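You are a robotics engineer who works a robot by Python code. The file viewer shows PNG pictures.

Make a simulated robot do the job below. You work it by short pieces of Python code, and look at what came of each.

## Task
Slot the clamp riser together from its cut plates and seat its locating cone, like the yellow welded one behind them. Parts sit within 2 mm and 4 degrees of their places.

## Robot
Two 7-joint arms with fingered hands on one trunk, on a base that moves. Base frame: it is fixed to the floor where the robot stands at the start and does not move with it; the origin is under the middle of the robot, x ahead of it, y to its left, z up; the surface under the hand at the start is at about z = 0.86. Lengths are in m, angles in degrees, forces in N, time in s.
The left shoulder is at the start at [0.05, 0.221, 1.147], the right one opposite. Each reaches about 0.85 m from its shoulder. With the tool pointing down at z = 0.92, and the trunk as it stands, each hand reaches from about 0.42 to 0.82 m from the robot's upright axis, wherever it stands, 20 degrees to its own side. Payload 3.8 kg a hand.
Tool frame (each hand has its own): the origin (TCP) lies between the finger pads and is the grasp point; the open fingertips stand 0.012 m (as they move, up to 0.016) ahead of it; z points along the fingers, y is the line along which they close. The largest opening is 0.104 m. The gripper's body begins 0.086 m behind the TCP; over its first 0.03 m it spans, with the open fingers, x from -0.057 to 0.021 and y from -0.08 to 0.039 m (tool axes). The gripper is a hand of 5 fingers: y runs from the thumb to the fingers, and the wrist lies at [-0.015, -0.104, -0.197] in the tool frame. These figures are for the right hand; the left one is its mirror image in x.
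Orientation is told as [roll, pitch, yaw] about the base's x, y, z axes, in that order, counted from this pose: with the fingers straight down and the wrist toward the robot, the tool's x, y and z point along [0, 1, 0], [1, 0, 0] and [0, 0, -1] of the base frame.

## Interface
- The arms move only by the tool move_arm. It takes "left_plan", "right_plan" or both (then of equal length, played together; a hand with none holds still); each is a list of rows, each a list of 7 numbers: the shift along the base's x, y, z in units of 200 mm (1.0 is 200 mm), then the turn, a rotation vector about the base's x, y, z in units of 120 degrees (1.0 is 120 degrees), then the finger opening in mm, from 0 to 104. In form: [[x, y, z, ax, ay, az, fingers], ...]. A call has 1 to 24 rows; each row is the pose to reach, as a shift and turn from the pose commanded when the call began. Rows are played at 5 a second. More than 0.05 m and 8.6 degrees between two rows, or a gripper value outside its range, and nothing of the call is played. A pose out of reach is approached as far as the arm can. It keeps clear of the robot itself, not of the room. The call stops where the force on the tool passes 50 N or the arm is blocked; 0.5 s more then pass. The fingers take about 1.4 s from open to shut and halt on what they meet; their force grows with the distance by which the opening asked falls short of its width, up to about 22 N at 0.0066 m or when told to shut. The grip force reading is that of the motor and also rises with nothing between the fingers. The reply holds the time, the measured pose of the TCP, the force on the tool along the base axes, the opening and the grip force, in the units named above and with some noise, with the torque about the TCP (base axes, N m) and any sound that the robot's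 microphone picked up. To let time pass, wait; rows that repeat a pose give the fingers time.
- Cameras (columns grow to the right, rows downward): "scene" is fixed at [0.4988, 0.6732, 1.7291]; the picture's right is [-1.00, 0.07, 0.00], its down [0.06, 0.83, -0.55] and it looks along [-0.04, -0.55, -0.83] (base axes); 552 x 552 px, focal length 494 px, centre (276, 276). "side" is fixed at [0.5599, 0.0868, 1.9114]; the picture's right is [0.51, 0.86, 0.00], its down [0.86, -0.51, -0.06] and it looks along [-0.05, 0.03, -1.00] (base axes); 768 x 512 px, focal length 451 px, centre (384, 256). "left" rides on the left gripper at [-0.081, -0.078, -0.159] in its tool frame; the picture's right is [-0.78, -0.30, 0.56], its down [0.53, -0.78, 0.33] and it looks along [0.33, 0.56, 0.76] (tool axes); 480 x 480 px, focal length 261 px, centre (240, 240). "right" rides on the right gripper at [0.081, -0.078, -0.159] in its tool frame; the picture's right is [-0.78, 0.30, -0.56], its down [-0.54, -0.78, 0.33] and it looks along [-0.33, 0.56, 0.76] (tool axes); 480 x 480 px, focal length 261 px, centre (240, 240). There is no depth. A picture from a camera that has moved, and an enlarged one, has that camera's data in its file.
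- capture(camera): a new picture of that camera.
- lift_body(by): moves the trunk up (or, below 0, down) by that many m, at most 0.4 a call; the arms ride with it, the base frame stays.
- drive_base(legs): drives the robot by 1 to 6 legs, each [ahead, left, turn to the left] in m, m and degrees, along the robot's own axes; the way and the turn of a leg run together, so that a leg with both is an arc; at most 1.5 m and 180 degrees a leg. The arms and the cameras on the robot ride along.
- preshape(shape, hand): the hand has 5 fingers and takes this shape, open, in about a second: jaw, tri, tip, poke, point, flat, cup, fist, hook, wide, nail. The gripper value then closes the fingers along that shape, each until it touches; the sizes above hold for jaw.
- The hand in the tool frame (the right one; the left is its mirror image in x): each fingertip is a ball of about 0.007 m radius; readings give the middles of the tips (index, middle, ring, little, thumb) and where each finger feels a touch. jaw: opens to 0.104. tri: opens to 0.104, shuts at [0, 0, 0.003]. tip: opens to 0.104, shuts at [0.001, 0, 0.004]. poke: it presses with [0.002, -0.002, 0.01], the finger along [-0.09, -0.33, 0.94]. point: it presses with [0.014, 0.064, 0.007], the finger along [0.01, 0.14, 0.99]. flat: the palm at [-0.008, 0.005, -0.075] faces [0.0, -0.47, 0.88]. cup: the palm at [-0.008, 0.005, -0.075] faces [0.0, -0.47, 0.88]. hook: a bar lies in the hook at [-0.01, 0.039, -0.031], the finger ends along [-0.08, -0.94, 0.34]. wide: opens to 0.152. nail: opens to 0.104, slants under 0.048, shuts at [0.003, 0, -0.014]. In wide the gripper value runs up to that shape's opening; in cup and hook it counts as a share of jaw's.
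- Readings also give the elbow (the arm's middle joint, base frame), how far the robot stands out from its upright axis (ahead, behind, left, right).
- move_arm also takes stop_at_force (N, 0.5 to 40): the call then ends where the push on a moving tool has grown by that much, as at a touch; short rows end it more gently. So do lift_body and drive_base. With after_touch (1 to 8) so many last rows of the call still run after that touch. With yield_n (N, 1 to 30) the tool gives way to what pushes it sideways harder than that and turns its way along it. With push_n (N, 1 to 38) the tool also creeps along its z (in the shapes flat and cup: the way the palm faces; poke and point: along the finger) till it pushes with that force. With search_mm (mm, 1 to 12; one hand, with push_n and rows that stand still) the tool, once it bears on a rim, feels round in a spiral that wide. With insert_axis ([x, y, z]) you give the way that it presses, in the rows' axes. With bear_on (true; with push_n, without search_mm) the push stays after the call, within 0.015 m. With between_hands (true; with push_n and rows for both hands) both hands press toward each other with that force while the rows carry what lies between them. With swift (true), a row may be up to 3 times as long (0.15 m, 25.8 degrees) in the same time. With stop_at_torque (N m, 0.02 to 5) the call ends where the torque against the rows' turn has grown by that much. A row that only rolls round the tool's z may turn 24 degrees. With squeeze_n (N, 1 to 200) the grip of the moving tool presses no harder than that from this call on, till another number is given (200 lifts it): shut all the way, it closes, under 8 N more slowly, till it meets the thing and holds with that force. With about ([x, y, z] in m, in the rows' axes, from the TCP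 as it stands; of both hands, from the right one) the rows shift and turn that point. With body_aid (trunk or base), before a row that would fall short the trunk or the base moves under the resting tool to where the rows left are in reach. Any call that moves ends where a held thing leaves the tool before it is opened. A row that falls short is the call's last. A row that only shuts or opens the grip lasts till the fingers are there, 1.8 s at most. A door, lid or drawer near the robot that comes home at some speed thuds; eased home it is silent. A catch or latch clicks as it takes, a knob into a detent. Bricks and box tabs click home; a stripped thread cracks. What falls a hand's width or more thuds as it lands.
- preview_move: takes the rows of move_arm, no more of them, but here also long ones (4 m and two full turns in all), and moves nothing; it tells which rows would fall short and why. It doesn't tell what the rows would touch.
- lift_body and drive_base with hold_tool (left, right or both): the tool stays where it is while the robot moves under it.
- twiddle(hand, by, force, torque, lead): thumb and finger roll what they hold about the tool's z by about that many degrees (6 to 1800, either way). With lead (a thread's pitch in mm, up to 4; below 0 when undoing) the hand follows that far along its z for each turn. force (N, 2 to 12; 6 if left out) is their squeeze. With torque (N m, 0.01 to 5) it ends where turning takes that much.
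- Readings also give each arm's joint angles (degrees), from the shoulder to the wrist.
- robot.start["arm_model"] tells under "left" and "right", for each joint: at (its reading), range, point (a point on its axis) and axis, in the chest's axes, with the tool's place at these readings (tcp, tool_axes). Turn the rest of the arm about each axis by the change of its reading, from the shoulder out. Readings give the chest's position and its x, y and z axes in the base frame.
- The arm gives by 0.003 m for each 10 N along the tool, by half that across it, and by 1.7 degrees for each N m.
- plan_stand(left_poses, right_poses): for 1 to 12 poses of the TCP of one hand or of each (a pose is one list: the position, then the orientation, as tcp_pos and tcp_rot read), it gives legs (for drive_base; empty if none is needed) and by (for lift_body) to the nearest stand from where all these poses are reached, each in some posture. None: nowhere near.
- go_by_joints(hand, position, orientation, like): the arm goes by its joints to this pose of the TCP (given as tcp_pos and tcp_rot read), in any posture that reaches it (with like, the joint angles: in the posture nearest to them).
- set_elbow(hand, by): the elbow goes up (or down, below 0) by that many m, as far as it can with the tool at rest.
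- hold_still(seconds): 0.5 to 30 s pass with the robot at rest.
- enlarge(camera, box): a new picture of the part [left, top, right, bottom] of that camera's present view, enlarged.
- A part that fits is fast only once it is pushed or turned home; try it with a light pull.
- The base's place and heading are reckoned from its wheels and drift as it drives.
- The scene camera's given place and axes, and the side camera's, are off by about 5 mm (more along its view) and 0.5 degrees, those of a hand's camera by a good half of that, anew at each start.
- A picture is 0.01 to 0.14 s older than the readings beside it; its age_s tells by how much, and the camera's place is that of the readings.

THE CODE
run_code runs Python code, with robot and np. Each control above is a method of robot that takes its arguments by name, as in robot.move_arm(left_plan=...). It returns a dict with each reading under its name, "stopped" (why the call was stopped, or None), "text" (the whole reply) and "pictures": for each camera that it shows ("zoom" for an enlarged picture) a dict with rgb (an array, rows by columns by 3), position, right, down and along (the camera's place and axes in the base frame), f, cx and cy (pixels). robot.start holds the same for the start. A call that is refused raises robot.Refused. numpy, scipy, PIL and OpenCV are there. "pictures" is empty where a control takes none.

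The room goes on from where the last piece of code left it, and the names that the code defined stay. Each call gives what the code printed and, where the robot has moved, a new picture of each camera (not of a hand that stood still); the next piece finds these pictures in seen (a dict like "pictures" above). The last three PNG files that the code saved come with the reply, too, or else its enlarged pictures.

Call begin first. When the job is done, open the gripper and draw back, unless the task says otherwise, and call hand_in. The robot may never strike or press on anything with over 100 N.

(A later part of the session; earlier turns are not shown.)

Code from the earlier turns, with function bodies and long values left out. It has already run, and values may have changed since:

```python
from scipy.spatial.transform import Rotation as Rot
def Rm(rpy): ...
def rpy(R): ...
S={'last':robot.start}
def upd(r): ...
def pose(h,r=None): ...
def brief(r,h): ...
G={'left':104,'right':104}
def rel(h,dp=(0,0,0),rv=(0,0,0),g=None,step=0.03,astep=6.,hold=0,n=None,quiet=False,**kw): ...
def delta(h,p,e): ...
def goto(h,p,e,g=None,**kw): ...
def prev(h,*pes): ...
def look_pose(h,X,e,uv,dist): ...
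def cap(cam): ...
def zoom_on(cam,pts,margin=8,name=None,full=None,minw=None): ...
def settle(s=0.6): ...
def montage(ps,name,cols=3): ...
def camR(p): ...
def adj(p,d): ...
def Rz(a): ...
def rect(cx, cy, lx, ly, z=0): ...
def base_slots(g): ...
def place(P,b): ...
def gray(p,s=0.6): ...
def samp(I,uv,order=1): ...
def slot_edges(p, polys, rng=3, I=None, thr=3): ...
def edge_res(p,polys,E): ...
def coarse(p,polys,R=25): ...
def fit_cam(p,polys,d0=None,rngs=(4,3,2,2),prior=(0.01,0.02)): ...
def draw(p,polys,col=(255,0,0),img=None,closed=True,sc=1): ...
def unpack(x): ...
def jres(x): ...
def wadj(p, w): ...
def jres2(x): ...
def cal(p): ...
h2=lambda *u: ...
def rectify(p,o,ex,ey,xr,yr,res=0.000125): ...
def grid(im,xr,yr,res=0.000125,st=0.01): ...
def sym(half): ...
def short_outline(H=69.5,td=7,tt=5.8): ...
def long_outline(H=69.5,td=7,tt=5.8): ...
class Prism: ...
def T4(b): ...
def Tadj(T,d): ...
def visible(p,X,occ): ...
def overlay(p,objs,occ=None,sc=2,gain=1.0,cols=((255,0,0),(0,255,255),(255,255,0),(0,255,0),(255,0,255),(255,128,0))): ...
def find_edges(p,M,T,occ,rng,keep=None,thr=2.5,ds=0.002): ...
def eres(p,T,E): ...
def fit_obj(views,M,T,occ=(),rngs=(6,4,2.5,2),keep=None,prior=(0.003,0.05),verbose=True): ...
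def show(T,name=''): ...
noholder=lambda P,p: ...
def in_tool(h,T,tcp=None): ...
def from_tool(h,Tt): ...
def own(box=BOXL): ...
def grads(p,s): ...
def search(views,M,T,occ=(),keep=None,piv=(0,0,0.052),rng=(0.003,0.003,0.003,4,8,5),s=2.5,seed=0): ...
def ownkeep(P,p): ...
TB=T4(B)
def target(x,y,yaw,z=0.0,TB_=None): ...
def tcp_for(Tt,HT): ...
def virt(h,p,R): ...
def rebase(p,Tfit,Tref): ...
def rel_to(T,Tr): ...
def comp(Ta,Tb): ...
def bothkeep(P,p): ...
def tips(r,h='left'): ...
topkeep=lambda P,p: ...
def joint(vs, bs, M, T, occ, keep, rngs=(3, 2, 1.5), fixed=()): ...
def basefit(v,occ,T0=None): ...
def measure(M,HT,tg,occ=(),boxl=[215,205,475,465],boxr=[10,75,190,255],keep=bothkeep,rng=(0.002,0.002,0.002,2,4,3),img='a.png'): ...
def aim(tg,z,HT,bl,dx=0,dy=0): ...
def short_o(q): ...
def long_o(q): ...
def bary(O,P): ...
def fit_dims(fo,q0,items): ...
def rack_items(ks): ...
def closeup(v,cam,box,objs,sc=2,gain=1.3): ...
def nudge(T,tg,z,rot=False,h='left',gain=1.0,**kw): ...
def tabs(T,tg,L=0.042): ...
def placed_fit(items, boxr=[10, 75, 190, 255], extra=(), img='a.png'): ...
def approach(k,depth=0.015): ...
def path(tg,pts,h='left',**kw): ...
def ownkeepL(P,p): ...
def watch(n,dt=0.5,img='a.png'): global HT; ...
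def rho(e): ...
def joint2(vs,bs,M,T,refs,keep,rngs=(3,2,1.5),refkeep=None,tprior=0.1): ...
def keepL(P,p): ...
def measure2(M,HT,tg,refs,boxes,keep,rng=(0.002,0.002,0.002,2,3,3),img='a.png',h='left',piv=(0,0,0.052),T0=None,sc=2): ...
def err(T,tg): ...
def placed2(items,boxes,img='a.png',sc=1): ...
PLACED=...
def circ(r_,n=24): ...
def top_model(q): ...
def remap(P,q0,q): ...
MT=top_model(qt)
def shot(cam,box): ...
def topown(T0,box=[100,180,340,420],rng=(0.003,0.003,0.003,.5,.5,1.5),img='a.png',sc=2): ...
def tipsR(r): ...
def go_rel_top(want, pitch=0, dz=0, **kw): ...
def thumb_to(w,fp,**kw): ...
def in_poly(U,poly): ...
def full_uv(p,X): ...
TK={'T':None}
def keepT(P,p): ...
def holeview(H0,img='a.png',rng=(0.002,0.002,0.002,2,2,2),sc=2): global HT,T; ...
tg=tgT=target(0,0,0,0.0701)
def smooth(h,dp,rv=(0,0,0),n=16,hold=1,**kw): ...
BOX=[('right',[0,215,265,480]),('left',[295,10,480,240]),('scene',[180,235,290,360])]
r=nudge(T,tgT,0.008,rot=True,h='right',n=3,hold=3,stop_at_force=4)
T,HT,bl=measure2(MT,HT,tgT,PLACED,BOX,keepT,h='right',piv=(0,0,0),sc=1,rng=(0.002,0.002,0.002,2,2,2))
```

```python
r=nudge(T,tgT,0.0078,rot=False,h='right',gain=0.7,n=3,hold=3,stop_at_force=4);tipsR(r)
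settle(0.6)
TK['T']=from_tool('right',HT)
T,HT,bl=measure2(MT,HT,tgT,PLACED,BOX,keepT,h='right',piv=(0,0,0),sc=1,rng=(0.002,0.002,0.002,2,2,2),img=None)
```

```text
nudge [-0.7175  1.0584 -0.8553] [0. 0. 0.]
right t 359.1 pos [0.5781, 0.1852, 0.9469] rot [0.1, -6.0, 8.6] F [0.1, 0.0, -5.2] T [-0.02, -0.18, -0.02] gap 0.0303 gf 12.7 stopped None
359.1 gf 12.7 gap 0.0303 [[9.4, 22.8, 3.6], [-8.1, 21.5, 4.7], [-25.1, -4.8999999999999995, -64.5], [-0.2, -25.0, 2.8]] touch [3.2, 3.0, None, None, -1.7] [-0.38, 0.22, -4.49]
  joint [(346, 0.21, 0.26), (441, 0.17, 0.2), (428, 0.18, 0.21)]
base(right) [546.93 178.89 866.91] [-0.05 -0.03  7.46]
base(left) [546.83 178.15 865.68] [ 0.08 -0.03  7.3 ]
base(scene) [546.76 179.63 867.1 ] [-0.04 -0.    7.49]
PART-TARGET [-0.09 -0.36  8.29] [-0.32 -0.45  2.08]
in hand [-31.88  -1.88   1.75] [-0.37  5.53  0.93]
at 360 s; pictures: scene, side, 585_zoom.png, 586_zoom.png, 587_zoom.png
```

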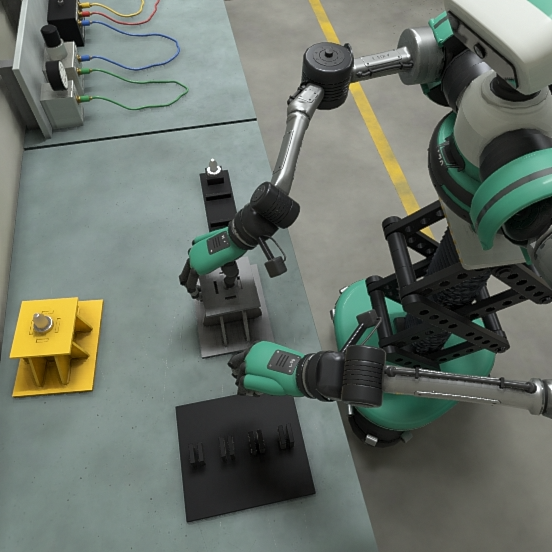

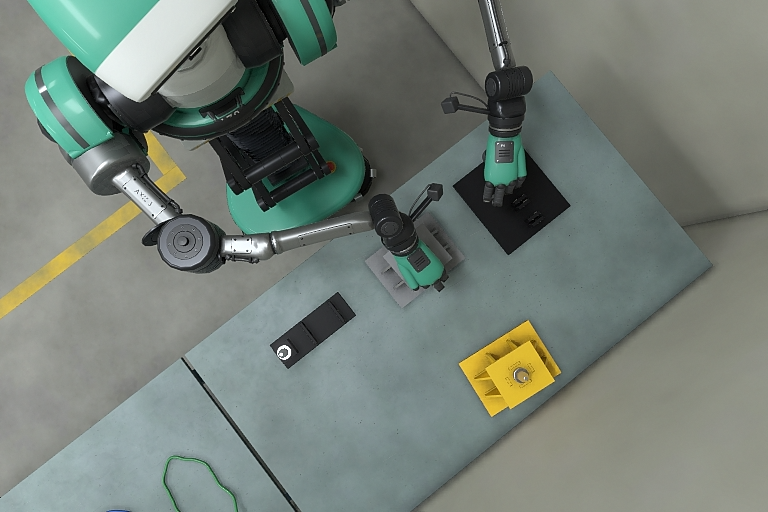

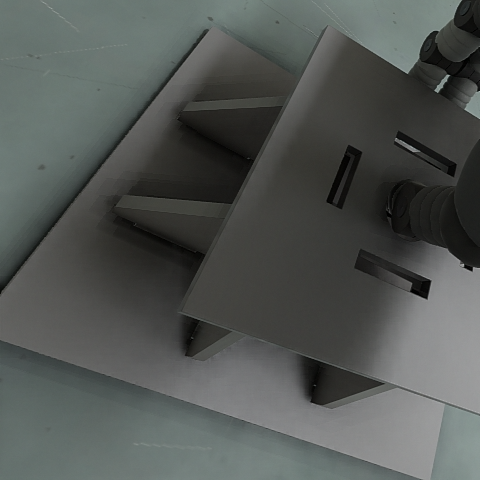

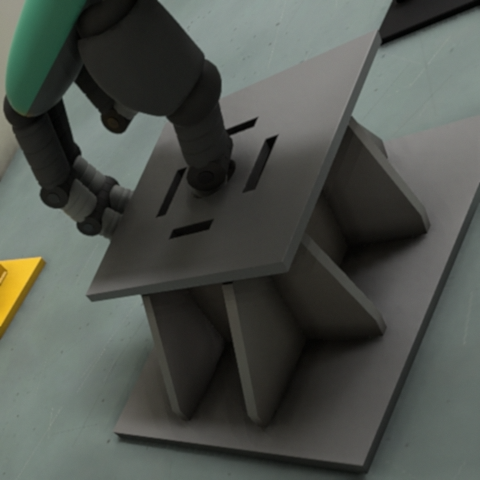

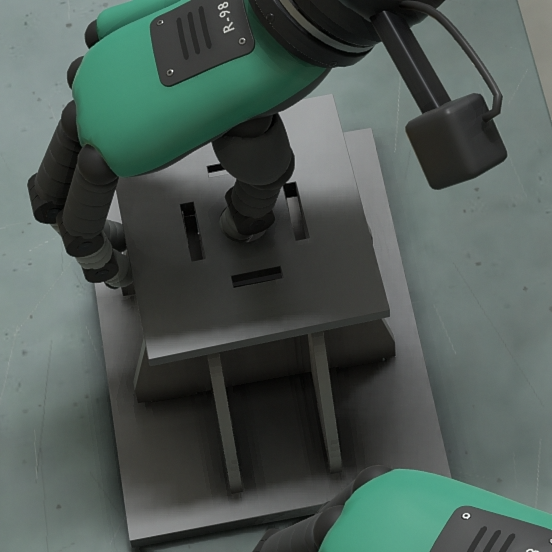

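```python
r=nudge(T,tgT,0.0078,rot='yaw',h='right',gain=0.7,n=4,hold=3,stop_at_force=4);tipsR(r)
settle(0.6)
TK['T']=from_tool('right',HT)
T,HT,bl=measure2(MT,HT,tgT,PLACED,BOX,keepT,h='right',piv=(0,0,0),sc=1,rng=(0.002,0.002,0.002,2,2,2))
```

```text
nudge [ 0.2452 -0.8845 -0.4945] [ 0.      0.     -2.0748]
right t 361.5 pos [0.5792, 0.1845, 0.9477] rot [0.2, -6.1, 6.6] F [-0.7, -0.8, -4.0] T [0.04, -0.14, 0.01] gap 0.0305 gf 13.2 stopped None
361.5 gf 13.2 gap 0.0305 [[9.4, 22.8, 3.6], [-8.1, 21.5, 4.7], [-25.1, -4.8999999999999995, -64.5], [0.0, -25.6, 2.8]] touch [1.7, 2.9, None, None, -0.2] [0.16, 0.02, -4.74]
  joint [(254, 0.23, 0.35), (210, 0.25, 0.78), (318, 0.26, 0.71)]
base(right) [546.07 179.63 866.1 ] [-0.06  0.08  7.54]
base(left) [546.   177.67 865.74] [0.03 0.02 7.43]
base(scene) [546.8  179.49 866.8 ] [-0.04 -0.01  7.44]
PART-TARGET [ 0.59  1.29 10.11] [-1.65 -7.31  1.01]
in hand [-29.39   0.3    0.49] [-1.82 -1.22  1.85]
at 362 s; pictures: scene, side, a.png
```

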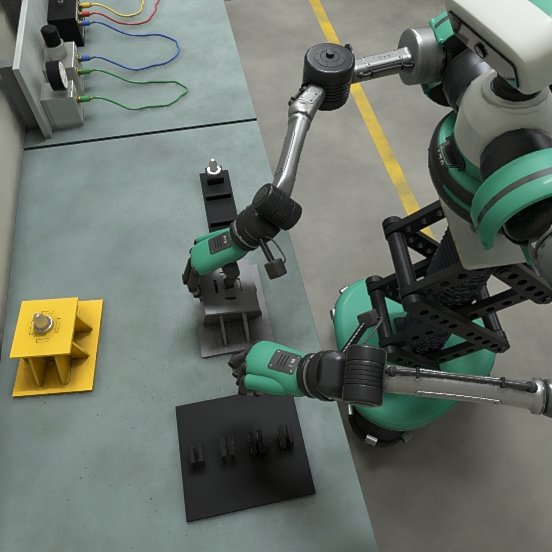

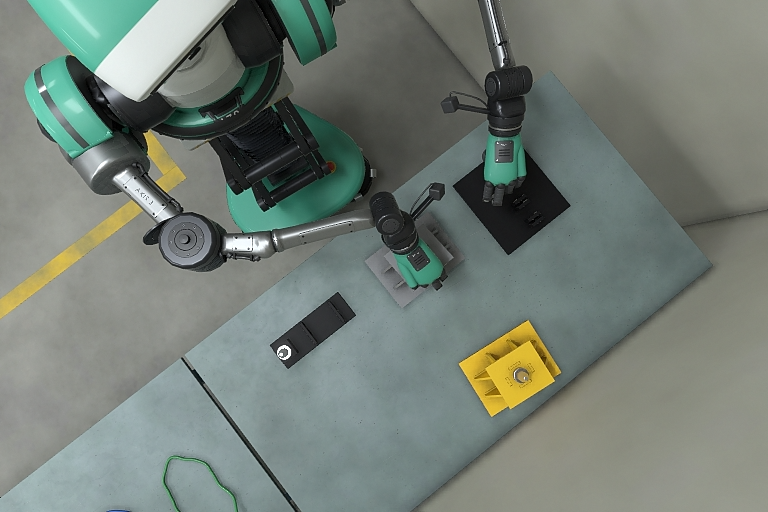

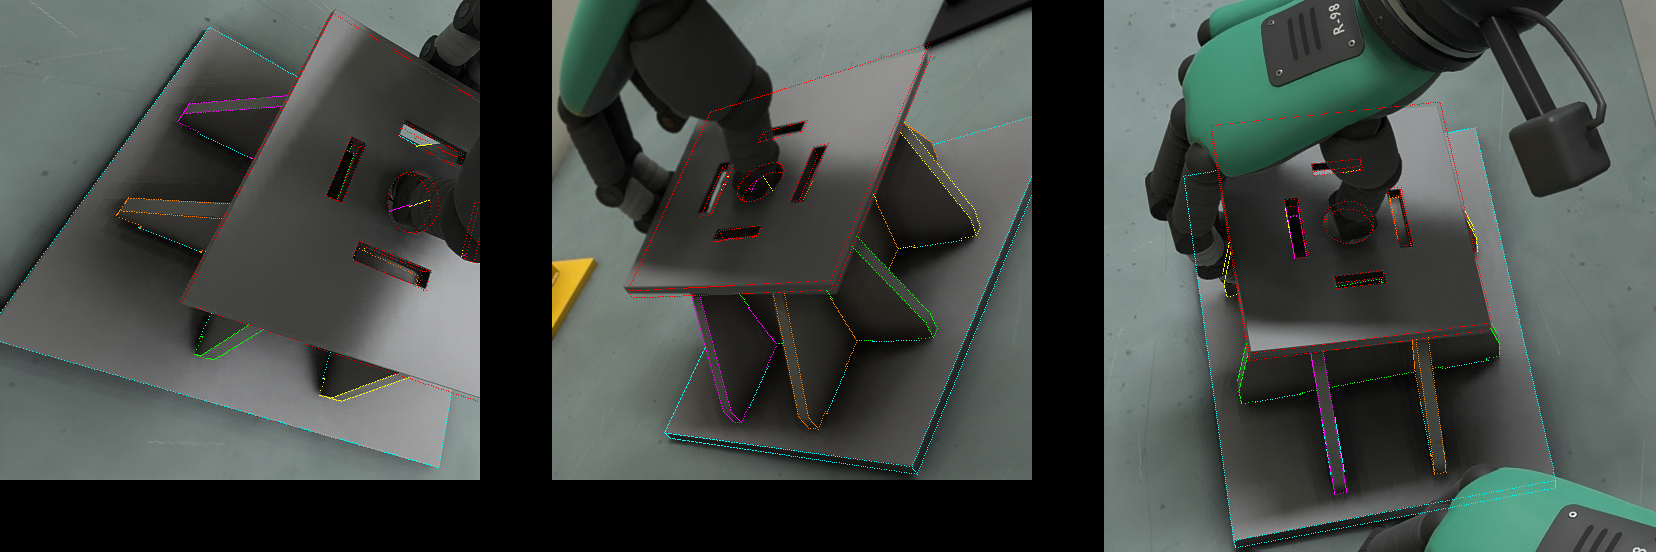

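```python
TK['T']=T
T,HT,bl=measure2(MT,HT,tgT,PLACED,BOX,keepT,h='right',piv=(0,0,0),sc=1,rng=(0.003,0.003,0.003,3,4,3),T0=T)
r=settle(0.5);tipsR(r)
```

```text
joint [(311, 0.25, 0.27), (437, 0.25, 0.18), (391, 0.29, 0.24)]
base(right) [546.09 179.57 866.25] [0.01 0.11 7.53]
base(left) [545.99 177.69 865.8 ] [ 0.04 -0.01  7.43]
base(scene) [546.8  179.67 866.87] [-0.11  0.06  7.48]
PART-TARGET [ 1.08  1.7  11.13] [ -1.92 -11.71   1.89]
in hand [-28.73   0.57   1.59] [-1.92 -5.6   2.7 ]
362.6 gf 3.7 gap 0.0255 [[7.4, 19.5, 3.0], [-9.0, 14.6, 3.2], [-25.1, -4.8999999999999995, -64.5], [1.0, -21.0, 2.8]] touch [-9.7, None, None, None, -4.8] [-4.77, -1.18, -2.23]
at 363 s; pictures: scene, right, side, a.png
```

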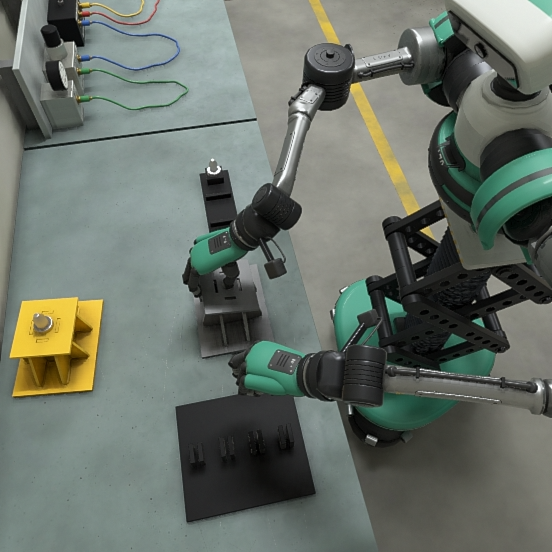

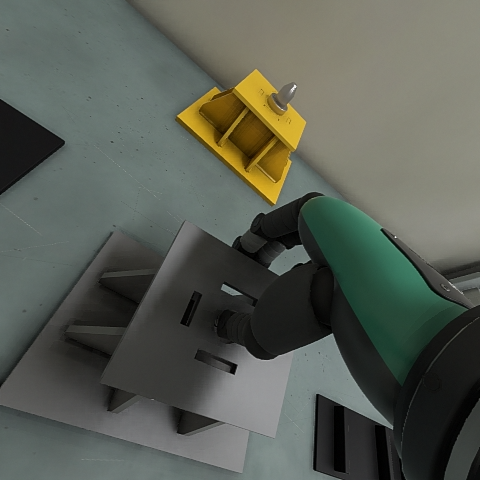

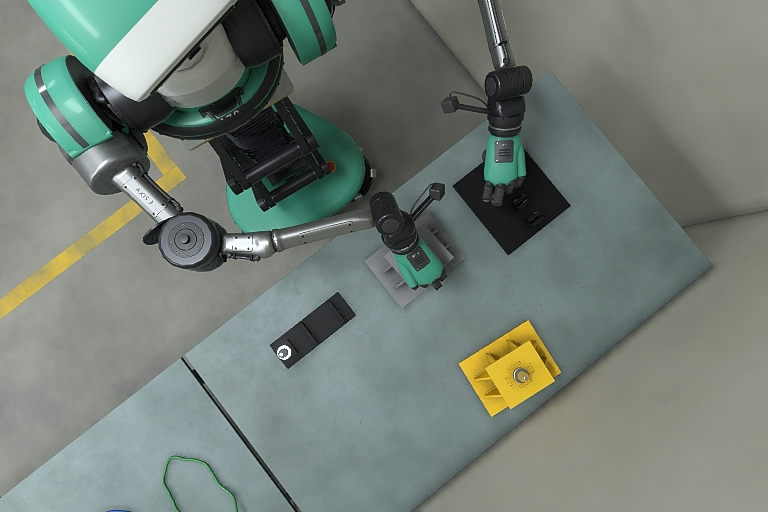

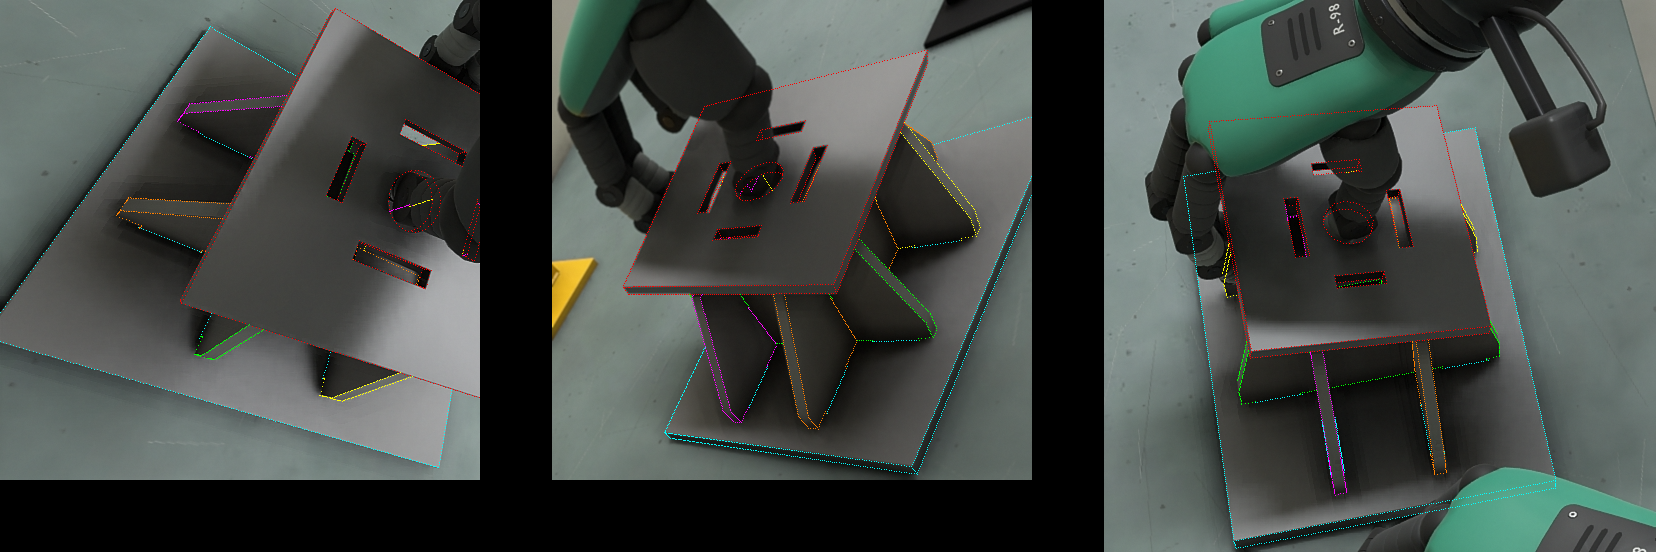

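```python
TK['T']=T
T,HT,bl=measure2(MT,HT,tgT,PLACED,BOX,keepT,h='right',piv=(0,0,0),sc=2,rng=(0.003,0.003,0.003,3,4,3),T0=T)
r=S['last'];print(r['text'])
f=np.array(r['right_fingertips']);print(((f-HT[1])@HT[0]*1000).round(1))
```

```text
joint [(310, 0.24, 0.27), (436, 0.28, 0.19), (384, 0.26, 0.17)]
base(right) [546.88 179.78 865.94] [-0.03  0.07  7.48]
base(left) [547.42 178.48 865.79] [ 0.05 -0.01  7.48]
base(scene) [546.8  179.53 866.73] [-0.07  0.04  7.45]
PART-TARGET [ 1.36  1.42 11.18] [ -1.7  -12.08   1.61]
in hand [-28.53   0.13   2.46] [-1.68 -6.1   2.48]
t: 362.6
left_tcp_pos: [0.4988, 0.3825, 0.9826]
left_tcp_rot: [7.2, -12.6, -32.1]
left_ft_force: [-0.3, 0.4, -0.6]
left_mean force: [-0.3, 0.32, -0.29]
left_ft_torque: [0.0, 0.01, 0.0]
left_finger_gap: 0.0303
left_gripper_force: 0.0
left_shape: tri
left_fingertips: [[-0.0084, 0.0224, 0.0039], [0.0091, 0.0213, 0.0037], [0.025, -0.007, -0.0547], [0.0364, -0.0079, -0.0621], [0.0, -0.0226, 0.0037]]
left_joint angles: [35.6, 102.5, -33.8, 112.4, 111.9, -31.6, -26.8]
left_elbow: [0.0498, 0.5076, 1.2008]
right_tcp_pos: [0.5766, 0.1846, 0.9477]
right_tcp_rot: [0.2, -5.9, 6.6]
right_ft_force: [-2.7, -1.5, -3.0]
right_mean force: [-4.77, -1.18, -2.23]
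right_ft_torque: [-0.05, -0.02, -0.02]
right_finger_gap: 0.0255
right_gripper_force: 3.7
right_shape: tri
right_fingertips: [[0.0074, 0.0195, 0.003], [-0.009, 0.0146, 0.0032], [-0.0251, -0.0049, -0.0645], [-0.0371, -0.0049, -0.0723], [0.001, -0.021, 0.0028]]
right_touch: [[0.0095, 0.0209, -0.0097], -, -, -, [0.002, -0.0183, -0.0048]]
right_joint angles: [98.3, -7.8, -93.1, 66.0, -129.4, 72.4, -105.2]
right_elbow: [0.3349, -0.1509, 1.1498]
trunk travel left (down, up): [-0.226, 0.231]
robot x, y, heading: [-0.0004, 0.0003, 0.1]
stands out: [0.63, 0.316, 0.575, 0.301]
chest position: [0.0092, 0.0004, 1.1548]
chest axes: [[0.9903, 0.0, -0.1387], [0.0, 1.0, -0.0001], [0.1387, 0.0001, 0.9903]]
[[ 47.4   5.5 -10.4]
 [ 41.9 -10.7 -10.5]
 [ 29.  -27.9  58.5]
 [ 29.3 -40.2  66. ]
 [  7.    0.7  -6. ]]
at 363 s; pictures: none, as the robot has not moved
```

```python
c=TB[1]+TB[0]@np.array([-0.022,0,0.076])
pts=[c+np.array(d) for d in [(0.03,0.03,0),(-0.02,-0.03,0),(0.03,-0.03,0),(-0.02,0.03,0)]]
ims=[]
for cam in ['right','scene','left']:
    z=zoom_on(cam,pts,5)
    im=z['rgb'] if isinstance(z,dict) else z
    im=np.clip((im/255.)**0.6*255,0,255).astype(np.uint8)
    ims.append(im)
montage(ims,'a.png',3)
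```

```text
at 363 s; pictures: a.png
```

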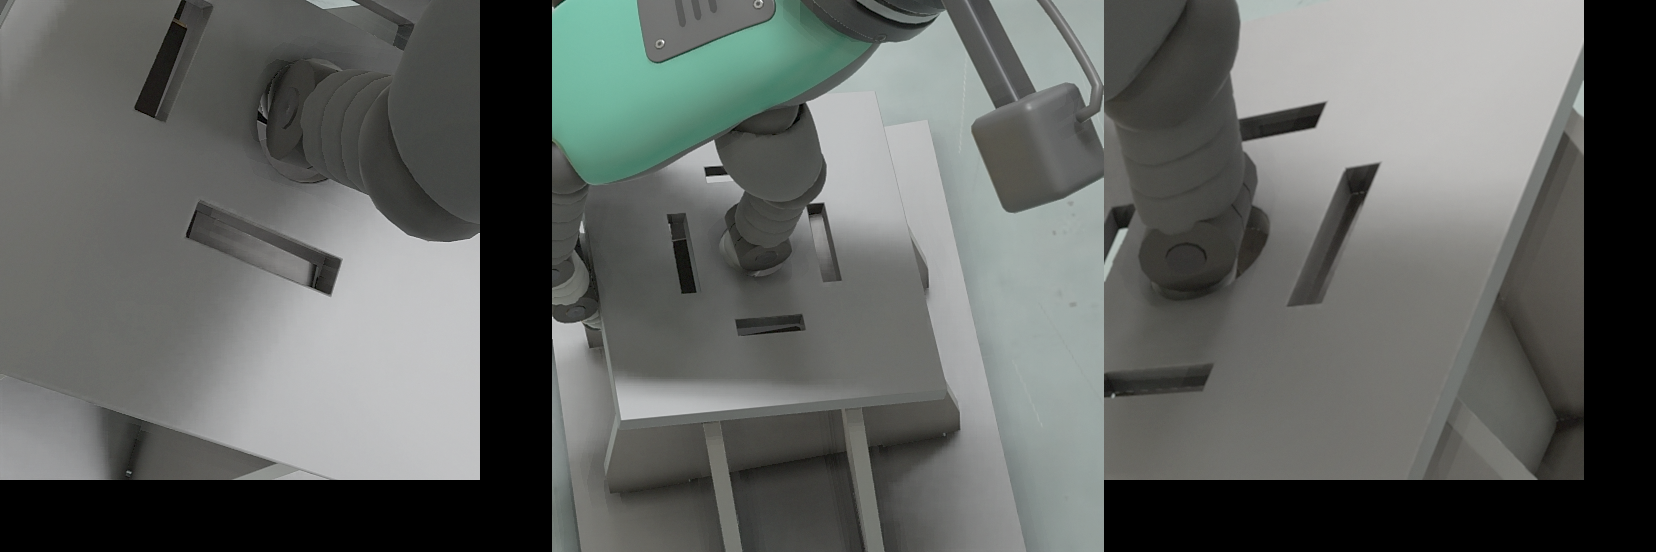

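```python
def carry(T,Td,h='right',**kw):
    Rr=Td[0]@T[0].T;p=pose(h)[0];dp=Td[1]+Rr@(p-T[1])-p;rv=Rot.from_matrix(Rr).as_rotvec(degrees=True)
    print('carry',dp*1000,rv);return rel(h,dp,rv,**kw)
Td=comp(tgT,(Rot.from_euler('xyz',[-0.5,-6,0.5],degrees=True).as_matrix(),np.array([0.0003,0.0003,0.0087])))
r=carry(T,Td,n=6,hold=3,stop_at_force=7);tipsR(r)
TK['T']=Td
T,HT,bl=measure2(MT,HT,tgT,PLACED,BOX,keepT,h='right',piv=(0,0,0),sc=1,rng=(0.003,0.003,0.003,3,5,3),T0=Td)
f=np.array(r['right_fingertips']);print(((f-HT[1])@HT[0]*1000).round(1))
```

```text
carry [-0.9694 -1.7003 -5.5672] [ 0.2795  6.1887 -0.9222]
right t 364.9 pos [0.5775, 0.1817, 0.9415] rot [1.0, 0.3, 5.4] F [-3.2, -1.0, -2.7] T [0.03, 0.01, 0.01] gap 0.0267 gf 3.2 stopped None
364.9 gf 3.2 gap 0.0267 [[9.299999999999999, 19.2, 3.1], [-7.8, 16.400000000000002, 3.0], [-25.0, -6.5, -61.6], [0.1, -23.3, 3.1]] touch [-7.1, -7.0, None, None, -2.8] [-2.71, -0.53, -2.6]
  joint [(305, 0.25, 0.25), (422, 0.28, 0.23), (409, 0.27, 0.26)]
base(right) [545.95 179.33 864.76] [-0.    0.11  7.49]
base(left) [547.31 178.48 865.84] [ 0.04 -0.02  7.44]
base(scene) [546.8  179.54 866.74] [-0.06 -0.01  7.48]
PART-TARGET [ 0.81 -0.73  5.82] [ 1.74 -5.92 -0.58]
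in hand [-30.64  -0.09  -0.99] [ 0.72 -6.08  1.62]
[[ 49.6   7.9  -7.5]
 [ 46.3  -9.1  -6.8]
 [ 29.9 -24.8  60.1]
 [ 30.  -35.9  66.3]
 [  7.1  -0.1  -2.9]]
at 365 s; pictures: scene, right, side, a.png
```

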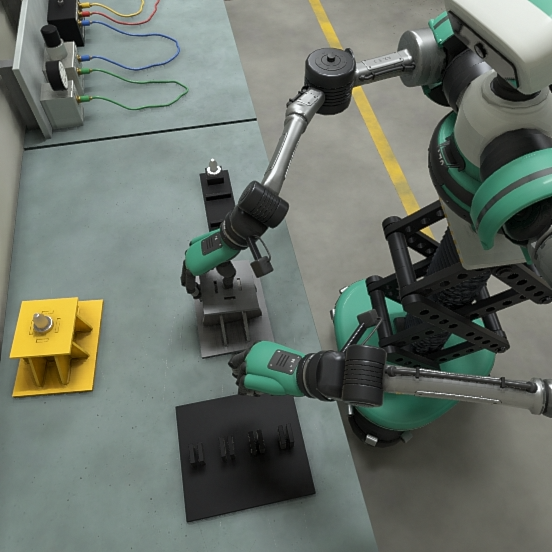

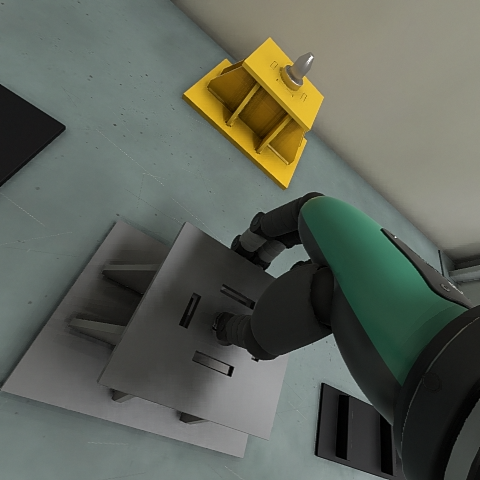

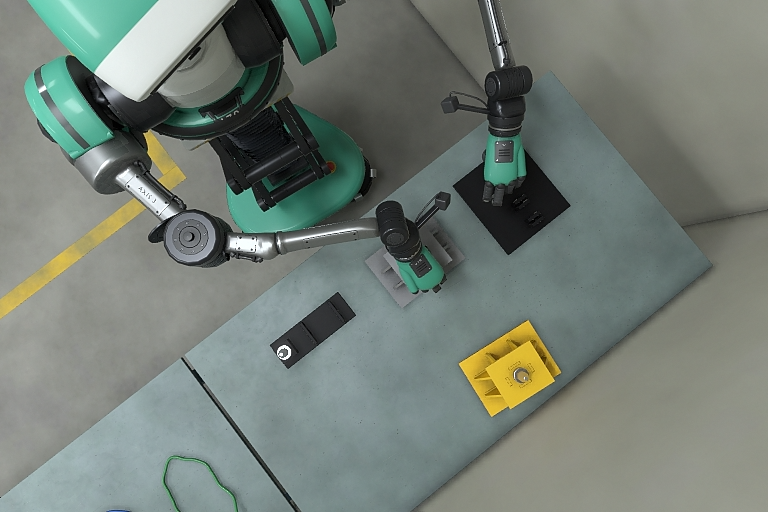

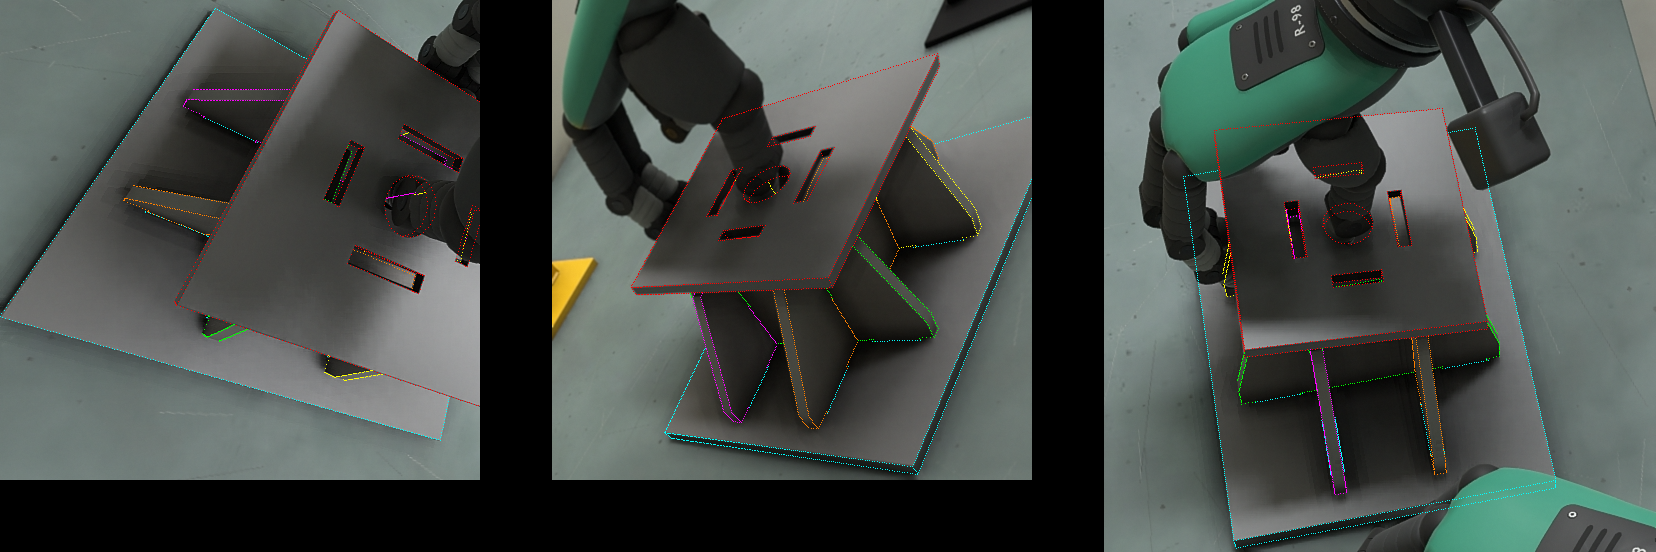

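```python
Td=comp(tgT,(Rot.from_euler('xyz',[0.5,-2.5,0.0],degrees=True).as_matrix(),np.array([0.0004,0.0002,0.0035])))
r=carry(T,Td,n=6,hold=3,stop_at_force=7);tipsR(r)
TK['T']=Td
T,HT,bl=measure2(MT,HT,tgT,PLACED,BOX,keepT,h='right',piv=(0,0,0),sc=1,rng=(0.003,0.003,0.003,3,5,3),T0=Td)
f=np.array(r['right_fingertips']);print(((f-HT[1])@HT[0]*1000).round(1))
```

```text
carry [-0.6294  1.0801 -4.1059] [-1.6507  3.2415  0.4855]
right t 366.9 pos [0.5771, 0.1823, 0.9393] rot [-0.3, 3.8, 6.1] F [-3.3, -1.0, -1.4] T [0.02, 0.0, 0.0] gap 0.0271 gf 3.4 stopped None
366.9 gf 3.4 gap 0.0271 [[7.4, 19.900000000000002, 4.2], [-7.9, 16.8, 3.2], [-24.6, -6.1000000000000005, -60.900000000000006], [-0.2, -23.8, 3.2]] touch [-6.8, -6.5, None, None, -2.9] [-3.6, -1.07, -1.33]
  joint [(307, 0.18, 0.24), (402, 0.3, 0.23), (364, 0.26, 0.19)]
base(right) [546.77 178.71 866.3 ] [-0.03  0.04  7.44]
base(left) [547.27 178.64 866.17] [ 0.03 -0.    7.5 ]
base(scene) [546.84 179.8  867.26] [-0.04  0.06  7.5 ]
PART-TARGET [ 0.72 -0.6   4.13] [ 3.5  -2.22 -0.47]
in hand [-29.77  -0.88  -0.75] [ 3.71 -5.98  0.84]
[[ 49.2   7.   -9.1]
 [ 45.9  -8.2  -6.8]
 [ 29.6 -20.2  60.3]
 [ 29.  -31.1  67.4]
 [  5.7   0.4  -3.1]]
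at 367 s; pictures: scene, right, side, a.png
```

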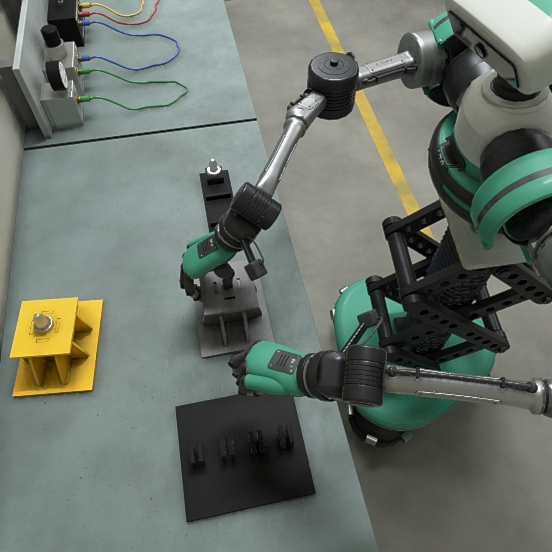

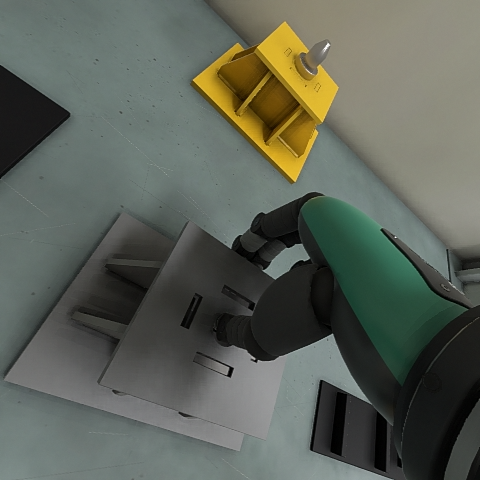

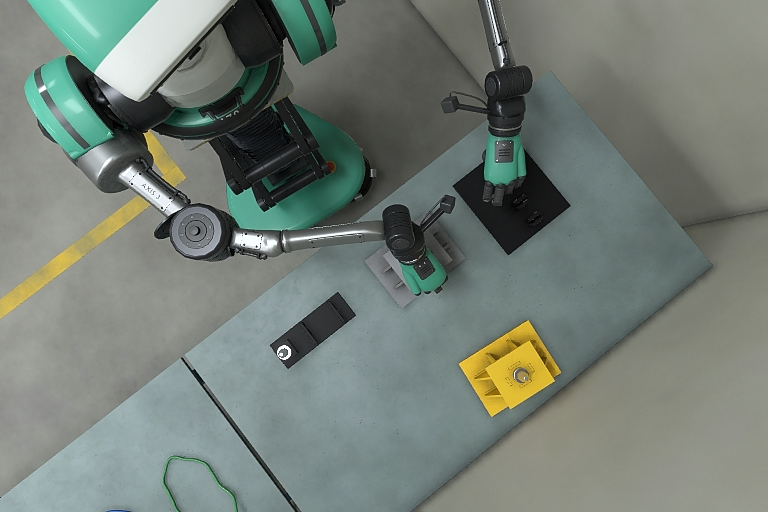

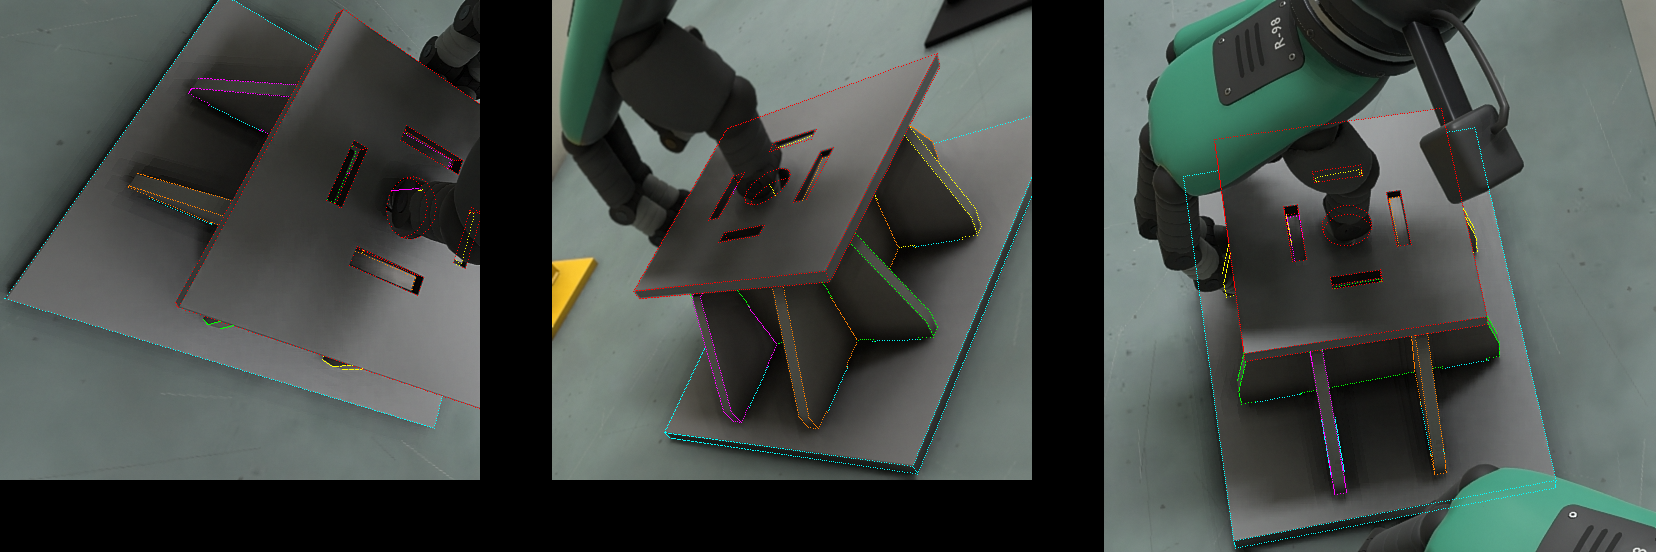

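```python
r=path(tgT,[(-0.3,0.5,0),(-0.6,1.0,0),(-1.0,1.5,0),(-1.0,1.5,0),(-1.0,1.5,0),(-1.0,1.5,0)],h='right',stop_at_force=7);tipsR(r)
TK['T']=T
T,HT,bl=measure2(MT,HT,tgT,PLACED,BOX,keepT,h='right',piv=(0,0,0),sc=1,rng=(0.002,0.002,0.004,4,4,2),T0=T)
f=np.array(r['right_fingertips']);print(((f-HT[1])@HT[0]*1000).round(1))
```

```text
right t 368.4 pos [0.5759, 0.1828, 0.937] rot [-0.3, 3.8, 6.1] F [-2.6, -1.0, -4.2] T [0.02, 0.01, -0.02] gap 0.0271 gf 3.1 stopped None
368.4 gf 3.1 gap 0.0271 [[7.4, 19.900000000000002, 4.2], [-7.9, 16.8, 3.2], [-24.2, -5.1000000000000005, -62.0], [0.0, -22.599999999999998, 2.7]] touch [-7.4, -7.2, None, None, -2.3] [-1.94, -1.07, -3.12]
  joint [(226, 0.34, 0.22), (418, 0.23, 0.18), (358, 0.3, 0.21)]
base(right) [545.89 180.38 865.39] [0.04 0.02 7.61]
base(left) [547.35 178.65 866.18] [ 0.02 -0.01  7.57]
base(scene) [546.82 179.8  867.17] [-0.06 -0.03  7.51]
PART-TARGET [ 0.68 -0.17  2.29] [ 0.07 -3.09 -0.01]
in hand [-29.37   0.58  -1.17] [ 0.32 -6.87  1.47]
[[ 48.7   5.5  -9. ]
 [ 45.4  -9.7  -7.5]
 [ 31.  -25.1  60. ]
 [ 29.3 -36.8  65.5]
 [  6.5  -0.8  -2.3]]
at 368 s; pictures: scene, side, a.png
```

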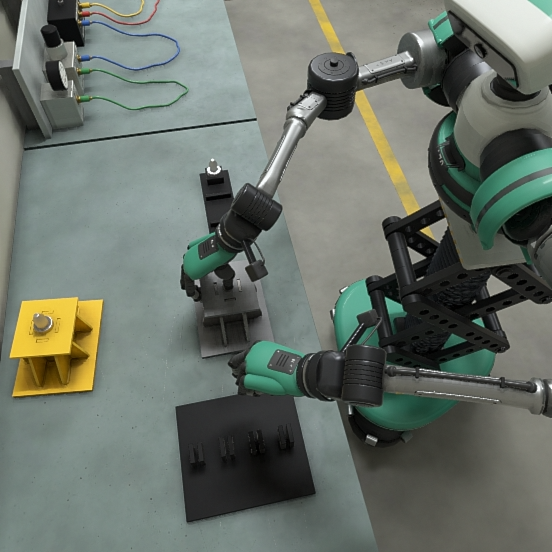

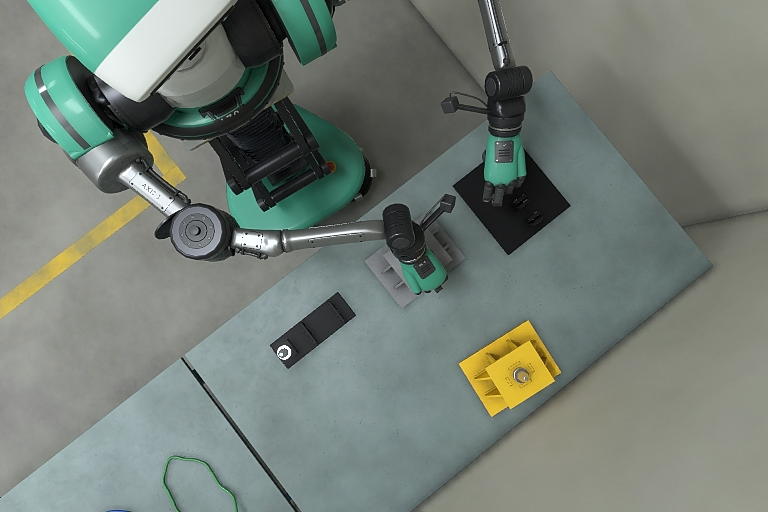

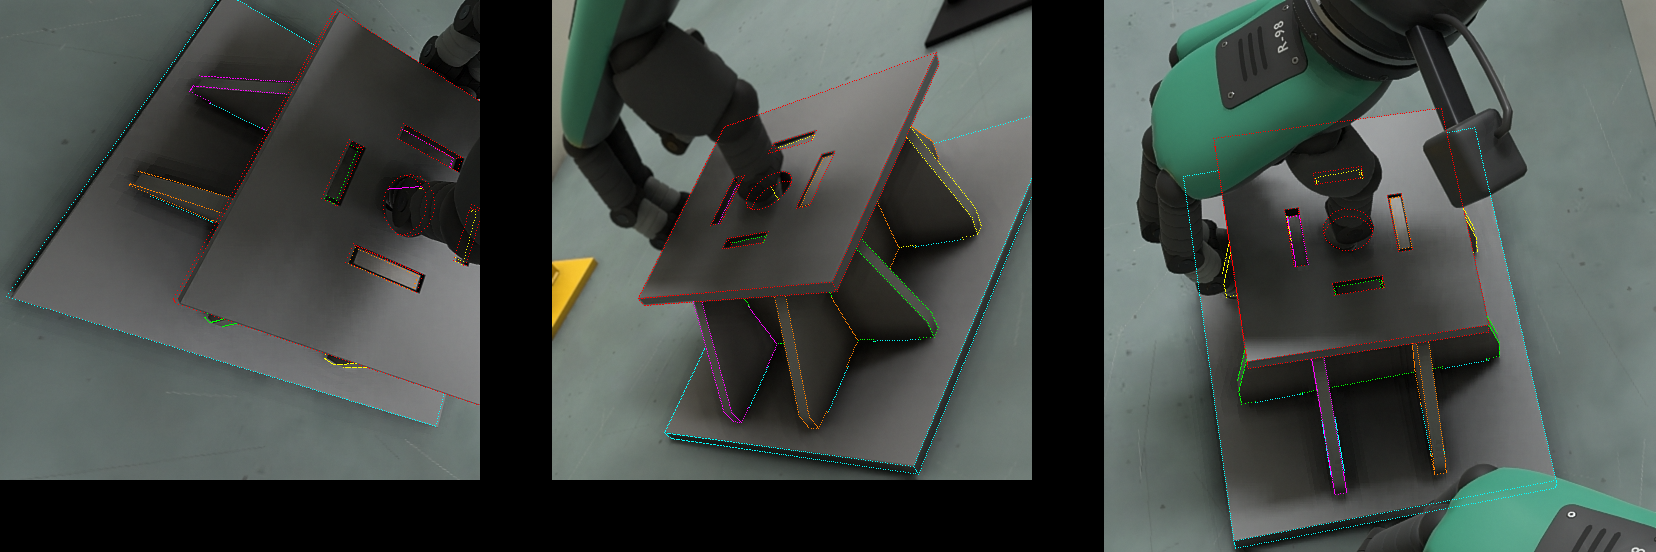

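```python
rows=[]
for g_,dx in [(30,0.0),(34,0.3),(38,1.0),(42,2.2),(46,3.8),(46,3.8),(46,3.8),(46,3.8)]:
    d=tgT[0]@np.array([dx,0,0])*1e-3
    rows.append([float(x) for x in list(d/0.2)+[0,0,0,g_]])
G['right']=46
r=upd(robot.move_arm(right_plan=rows,stop_at_force=8));brief(r,'right');tipsR(r)
TK['T']=tgT
T,HT,bl=measure2(MT,HT,tgT,PLACED,BOX,keepT,h='right',piv=(0,0,0),sc=1,rng=(0.002,0.002,0.003,2,3,2),T0=tgT)
f=np.array(r['right_fingertips']);print(((f-HT[1])@HT[0]*1000).round(1))
```

```text
right t 370.8 pos [0.5806, 0.1832, 0.938] rot [-0.3, 3.8, 6.1] F [0.2, 0.2, -0.2] T [0.01, 0.01, -0.01] gap 0.0455 gf 0.1 stopped None
370.8 gf 0.1 gap 0.0455 [[7.6, 30.0, 4.5], [-8.1, 29.3, 4.2], [-24.9, -6.7, -55.4], [-0.5, -31.0, 3.1]] touch [] [-0.24, 0.13, -0.09]
  joint [(216, 0.48, 0.31), (414, 0.19, 0.27), (343, 0.32, 0.26)]
base(right) [546.31 180.79 866.54] [ 0.09 -0.13  7.54]
base(left) [547.38 178.49 865.9 ] [ 0.04 -0.04  7.52]
base(scene) [546.78 179.74 867.08] [-0.07 -0.04  7.5 ]
PART-TARGET [ 0.47 -0.13  0.17] [ 0.04 -0.13  0.09]
in hand [-33.88   1.04  -3.43] [ 0.33 -4.06  1.52]
[[ 63.8   4.8  -5.6]
 [ 62.7 -10.8  -5.2]
 [ 30.6 -26.3  57. ]
 [ 29.7 -37.6  64.4]
 [  2.9  -1.6   0.1]]
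at 371 s; pictures: scene, right, side, a.png
```

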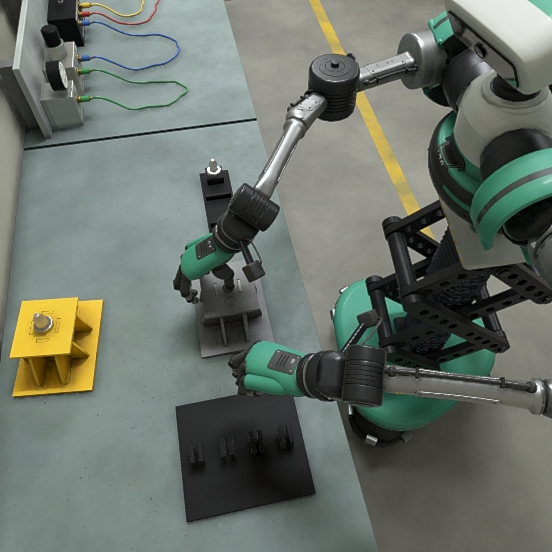

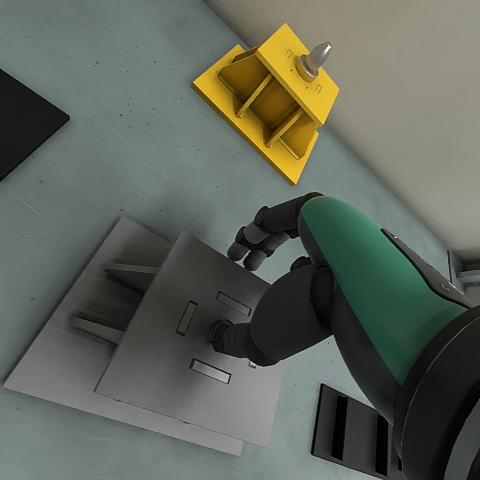

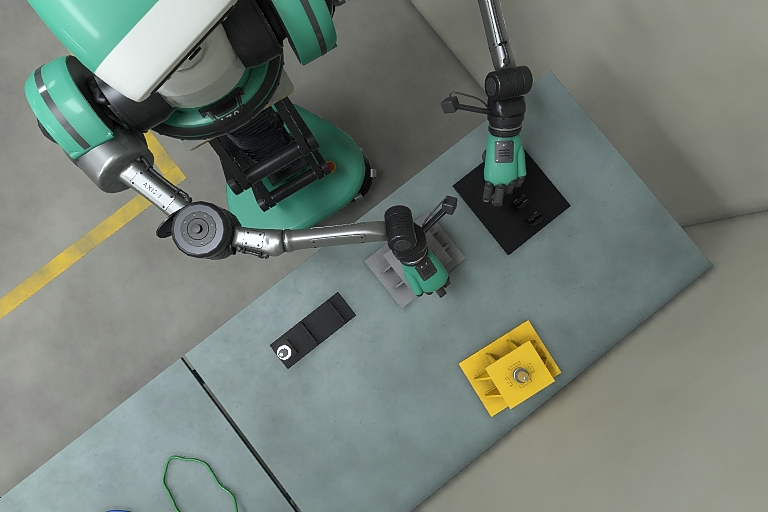

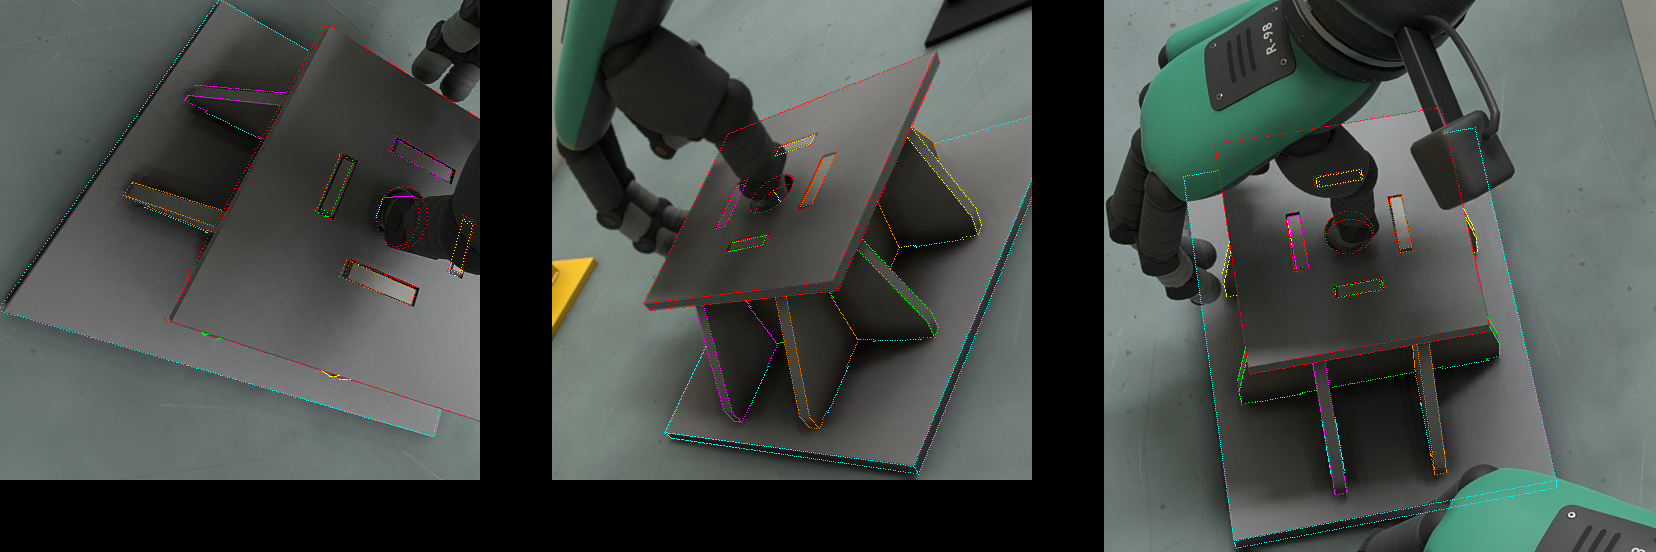

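```python
r=path(tgT,[(-0.7,0.3,1.5),(-1.4,0.6,3.5),(-2.1,0.9,6),(-2.8,1.0,9),(-3.3,1.0,12),(-3.5,1,16),(-3.5,1,20),(-3.5,1,25)],h='right',stop_at_force=3);tipsR(r)
if r['stopped'] is None:
    r=rel('right',(0,0,0.07),n=5)
TK['T']=tgT
```

```text
right t 373.0 pos [0.5771, 0.1851, 0.9628] rot [-0.3, 3.8, 6.1] F [0.9, 0.4, -0.3] T [0.04, 0.02, -0.01] gap 0.0455 gf 0.2 stopped None
373.0 gf 0.2 gap 0.0455 [[7.6, 30.0, 4.5], [-8.1, 29.3, 4.2], [-24.9, -6.7, -55.4], [-0.5, -31.0, 3.1]] touch [] None
right t 374.5 pos [0.577, 0.1845, 1.0321] rot [-0.3, 3.8, 6.1] F [0.2, -0.6, 0.4] T [0.01, -0.02, 0.01] gap 0.0455 gf 0.0 stopped None
at 375 s; pictures: scene, right, side
```

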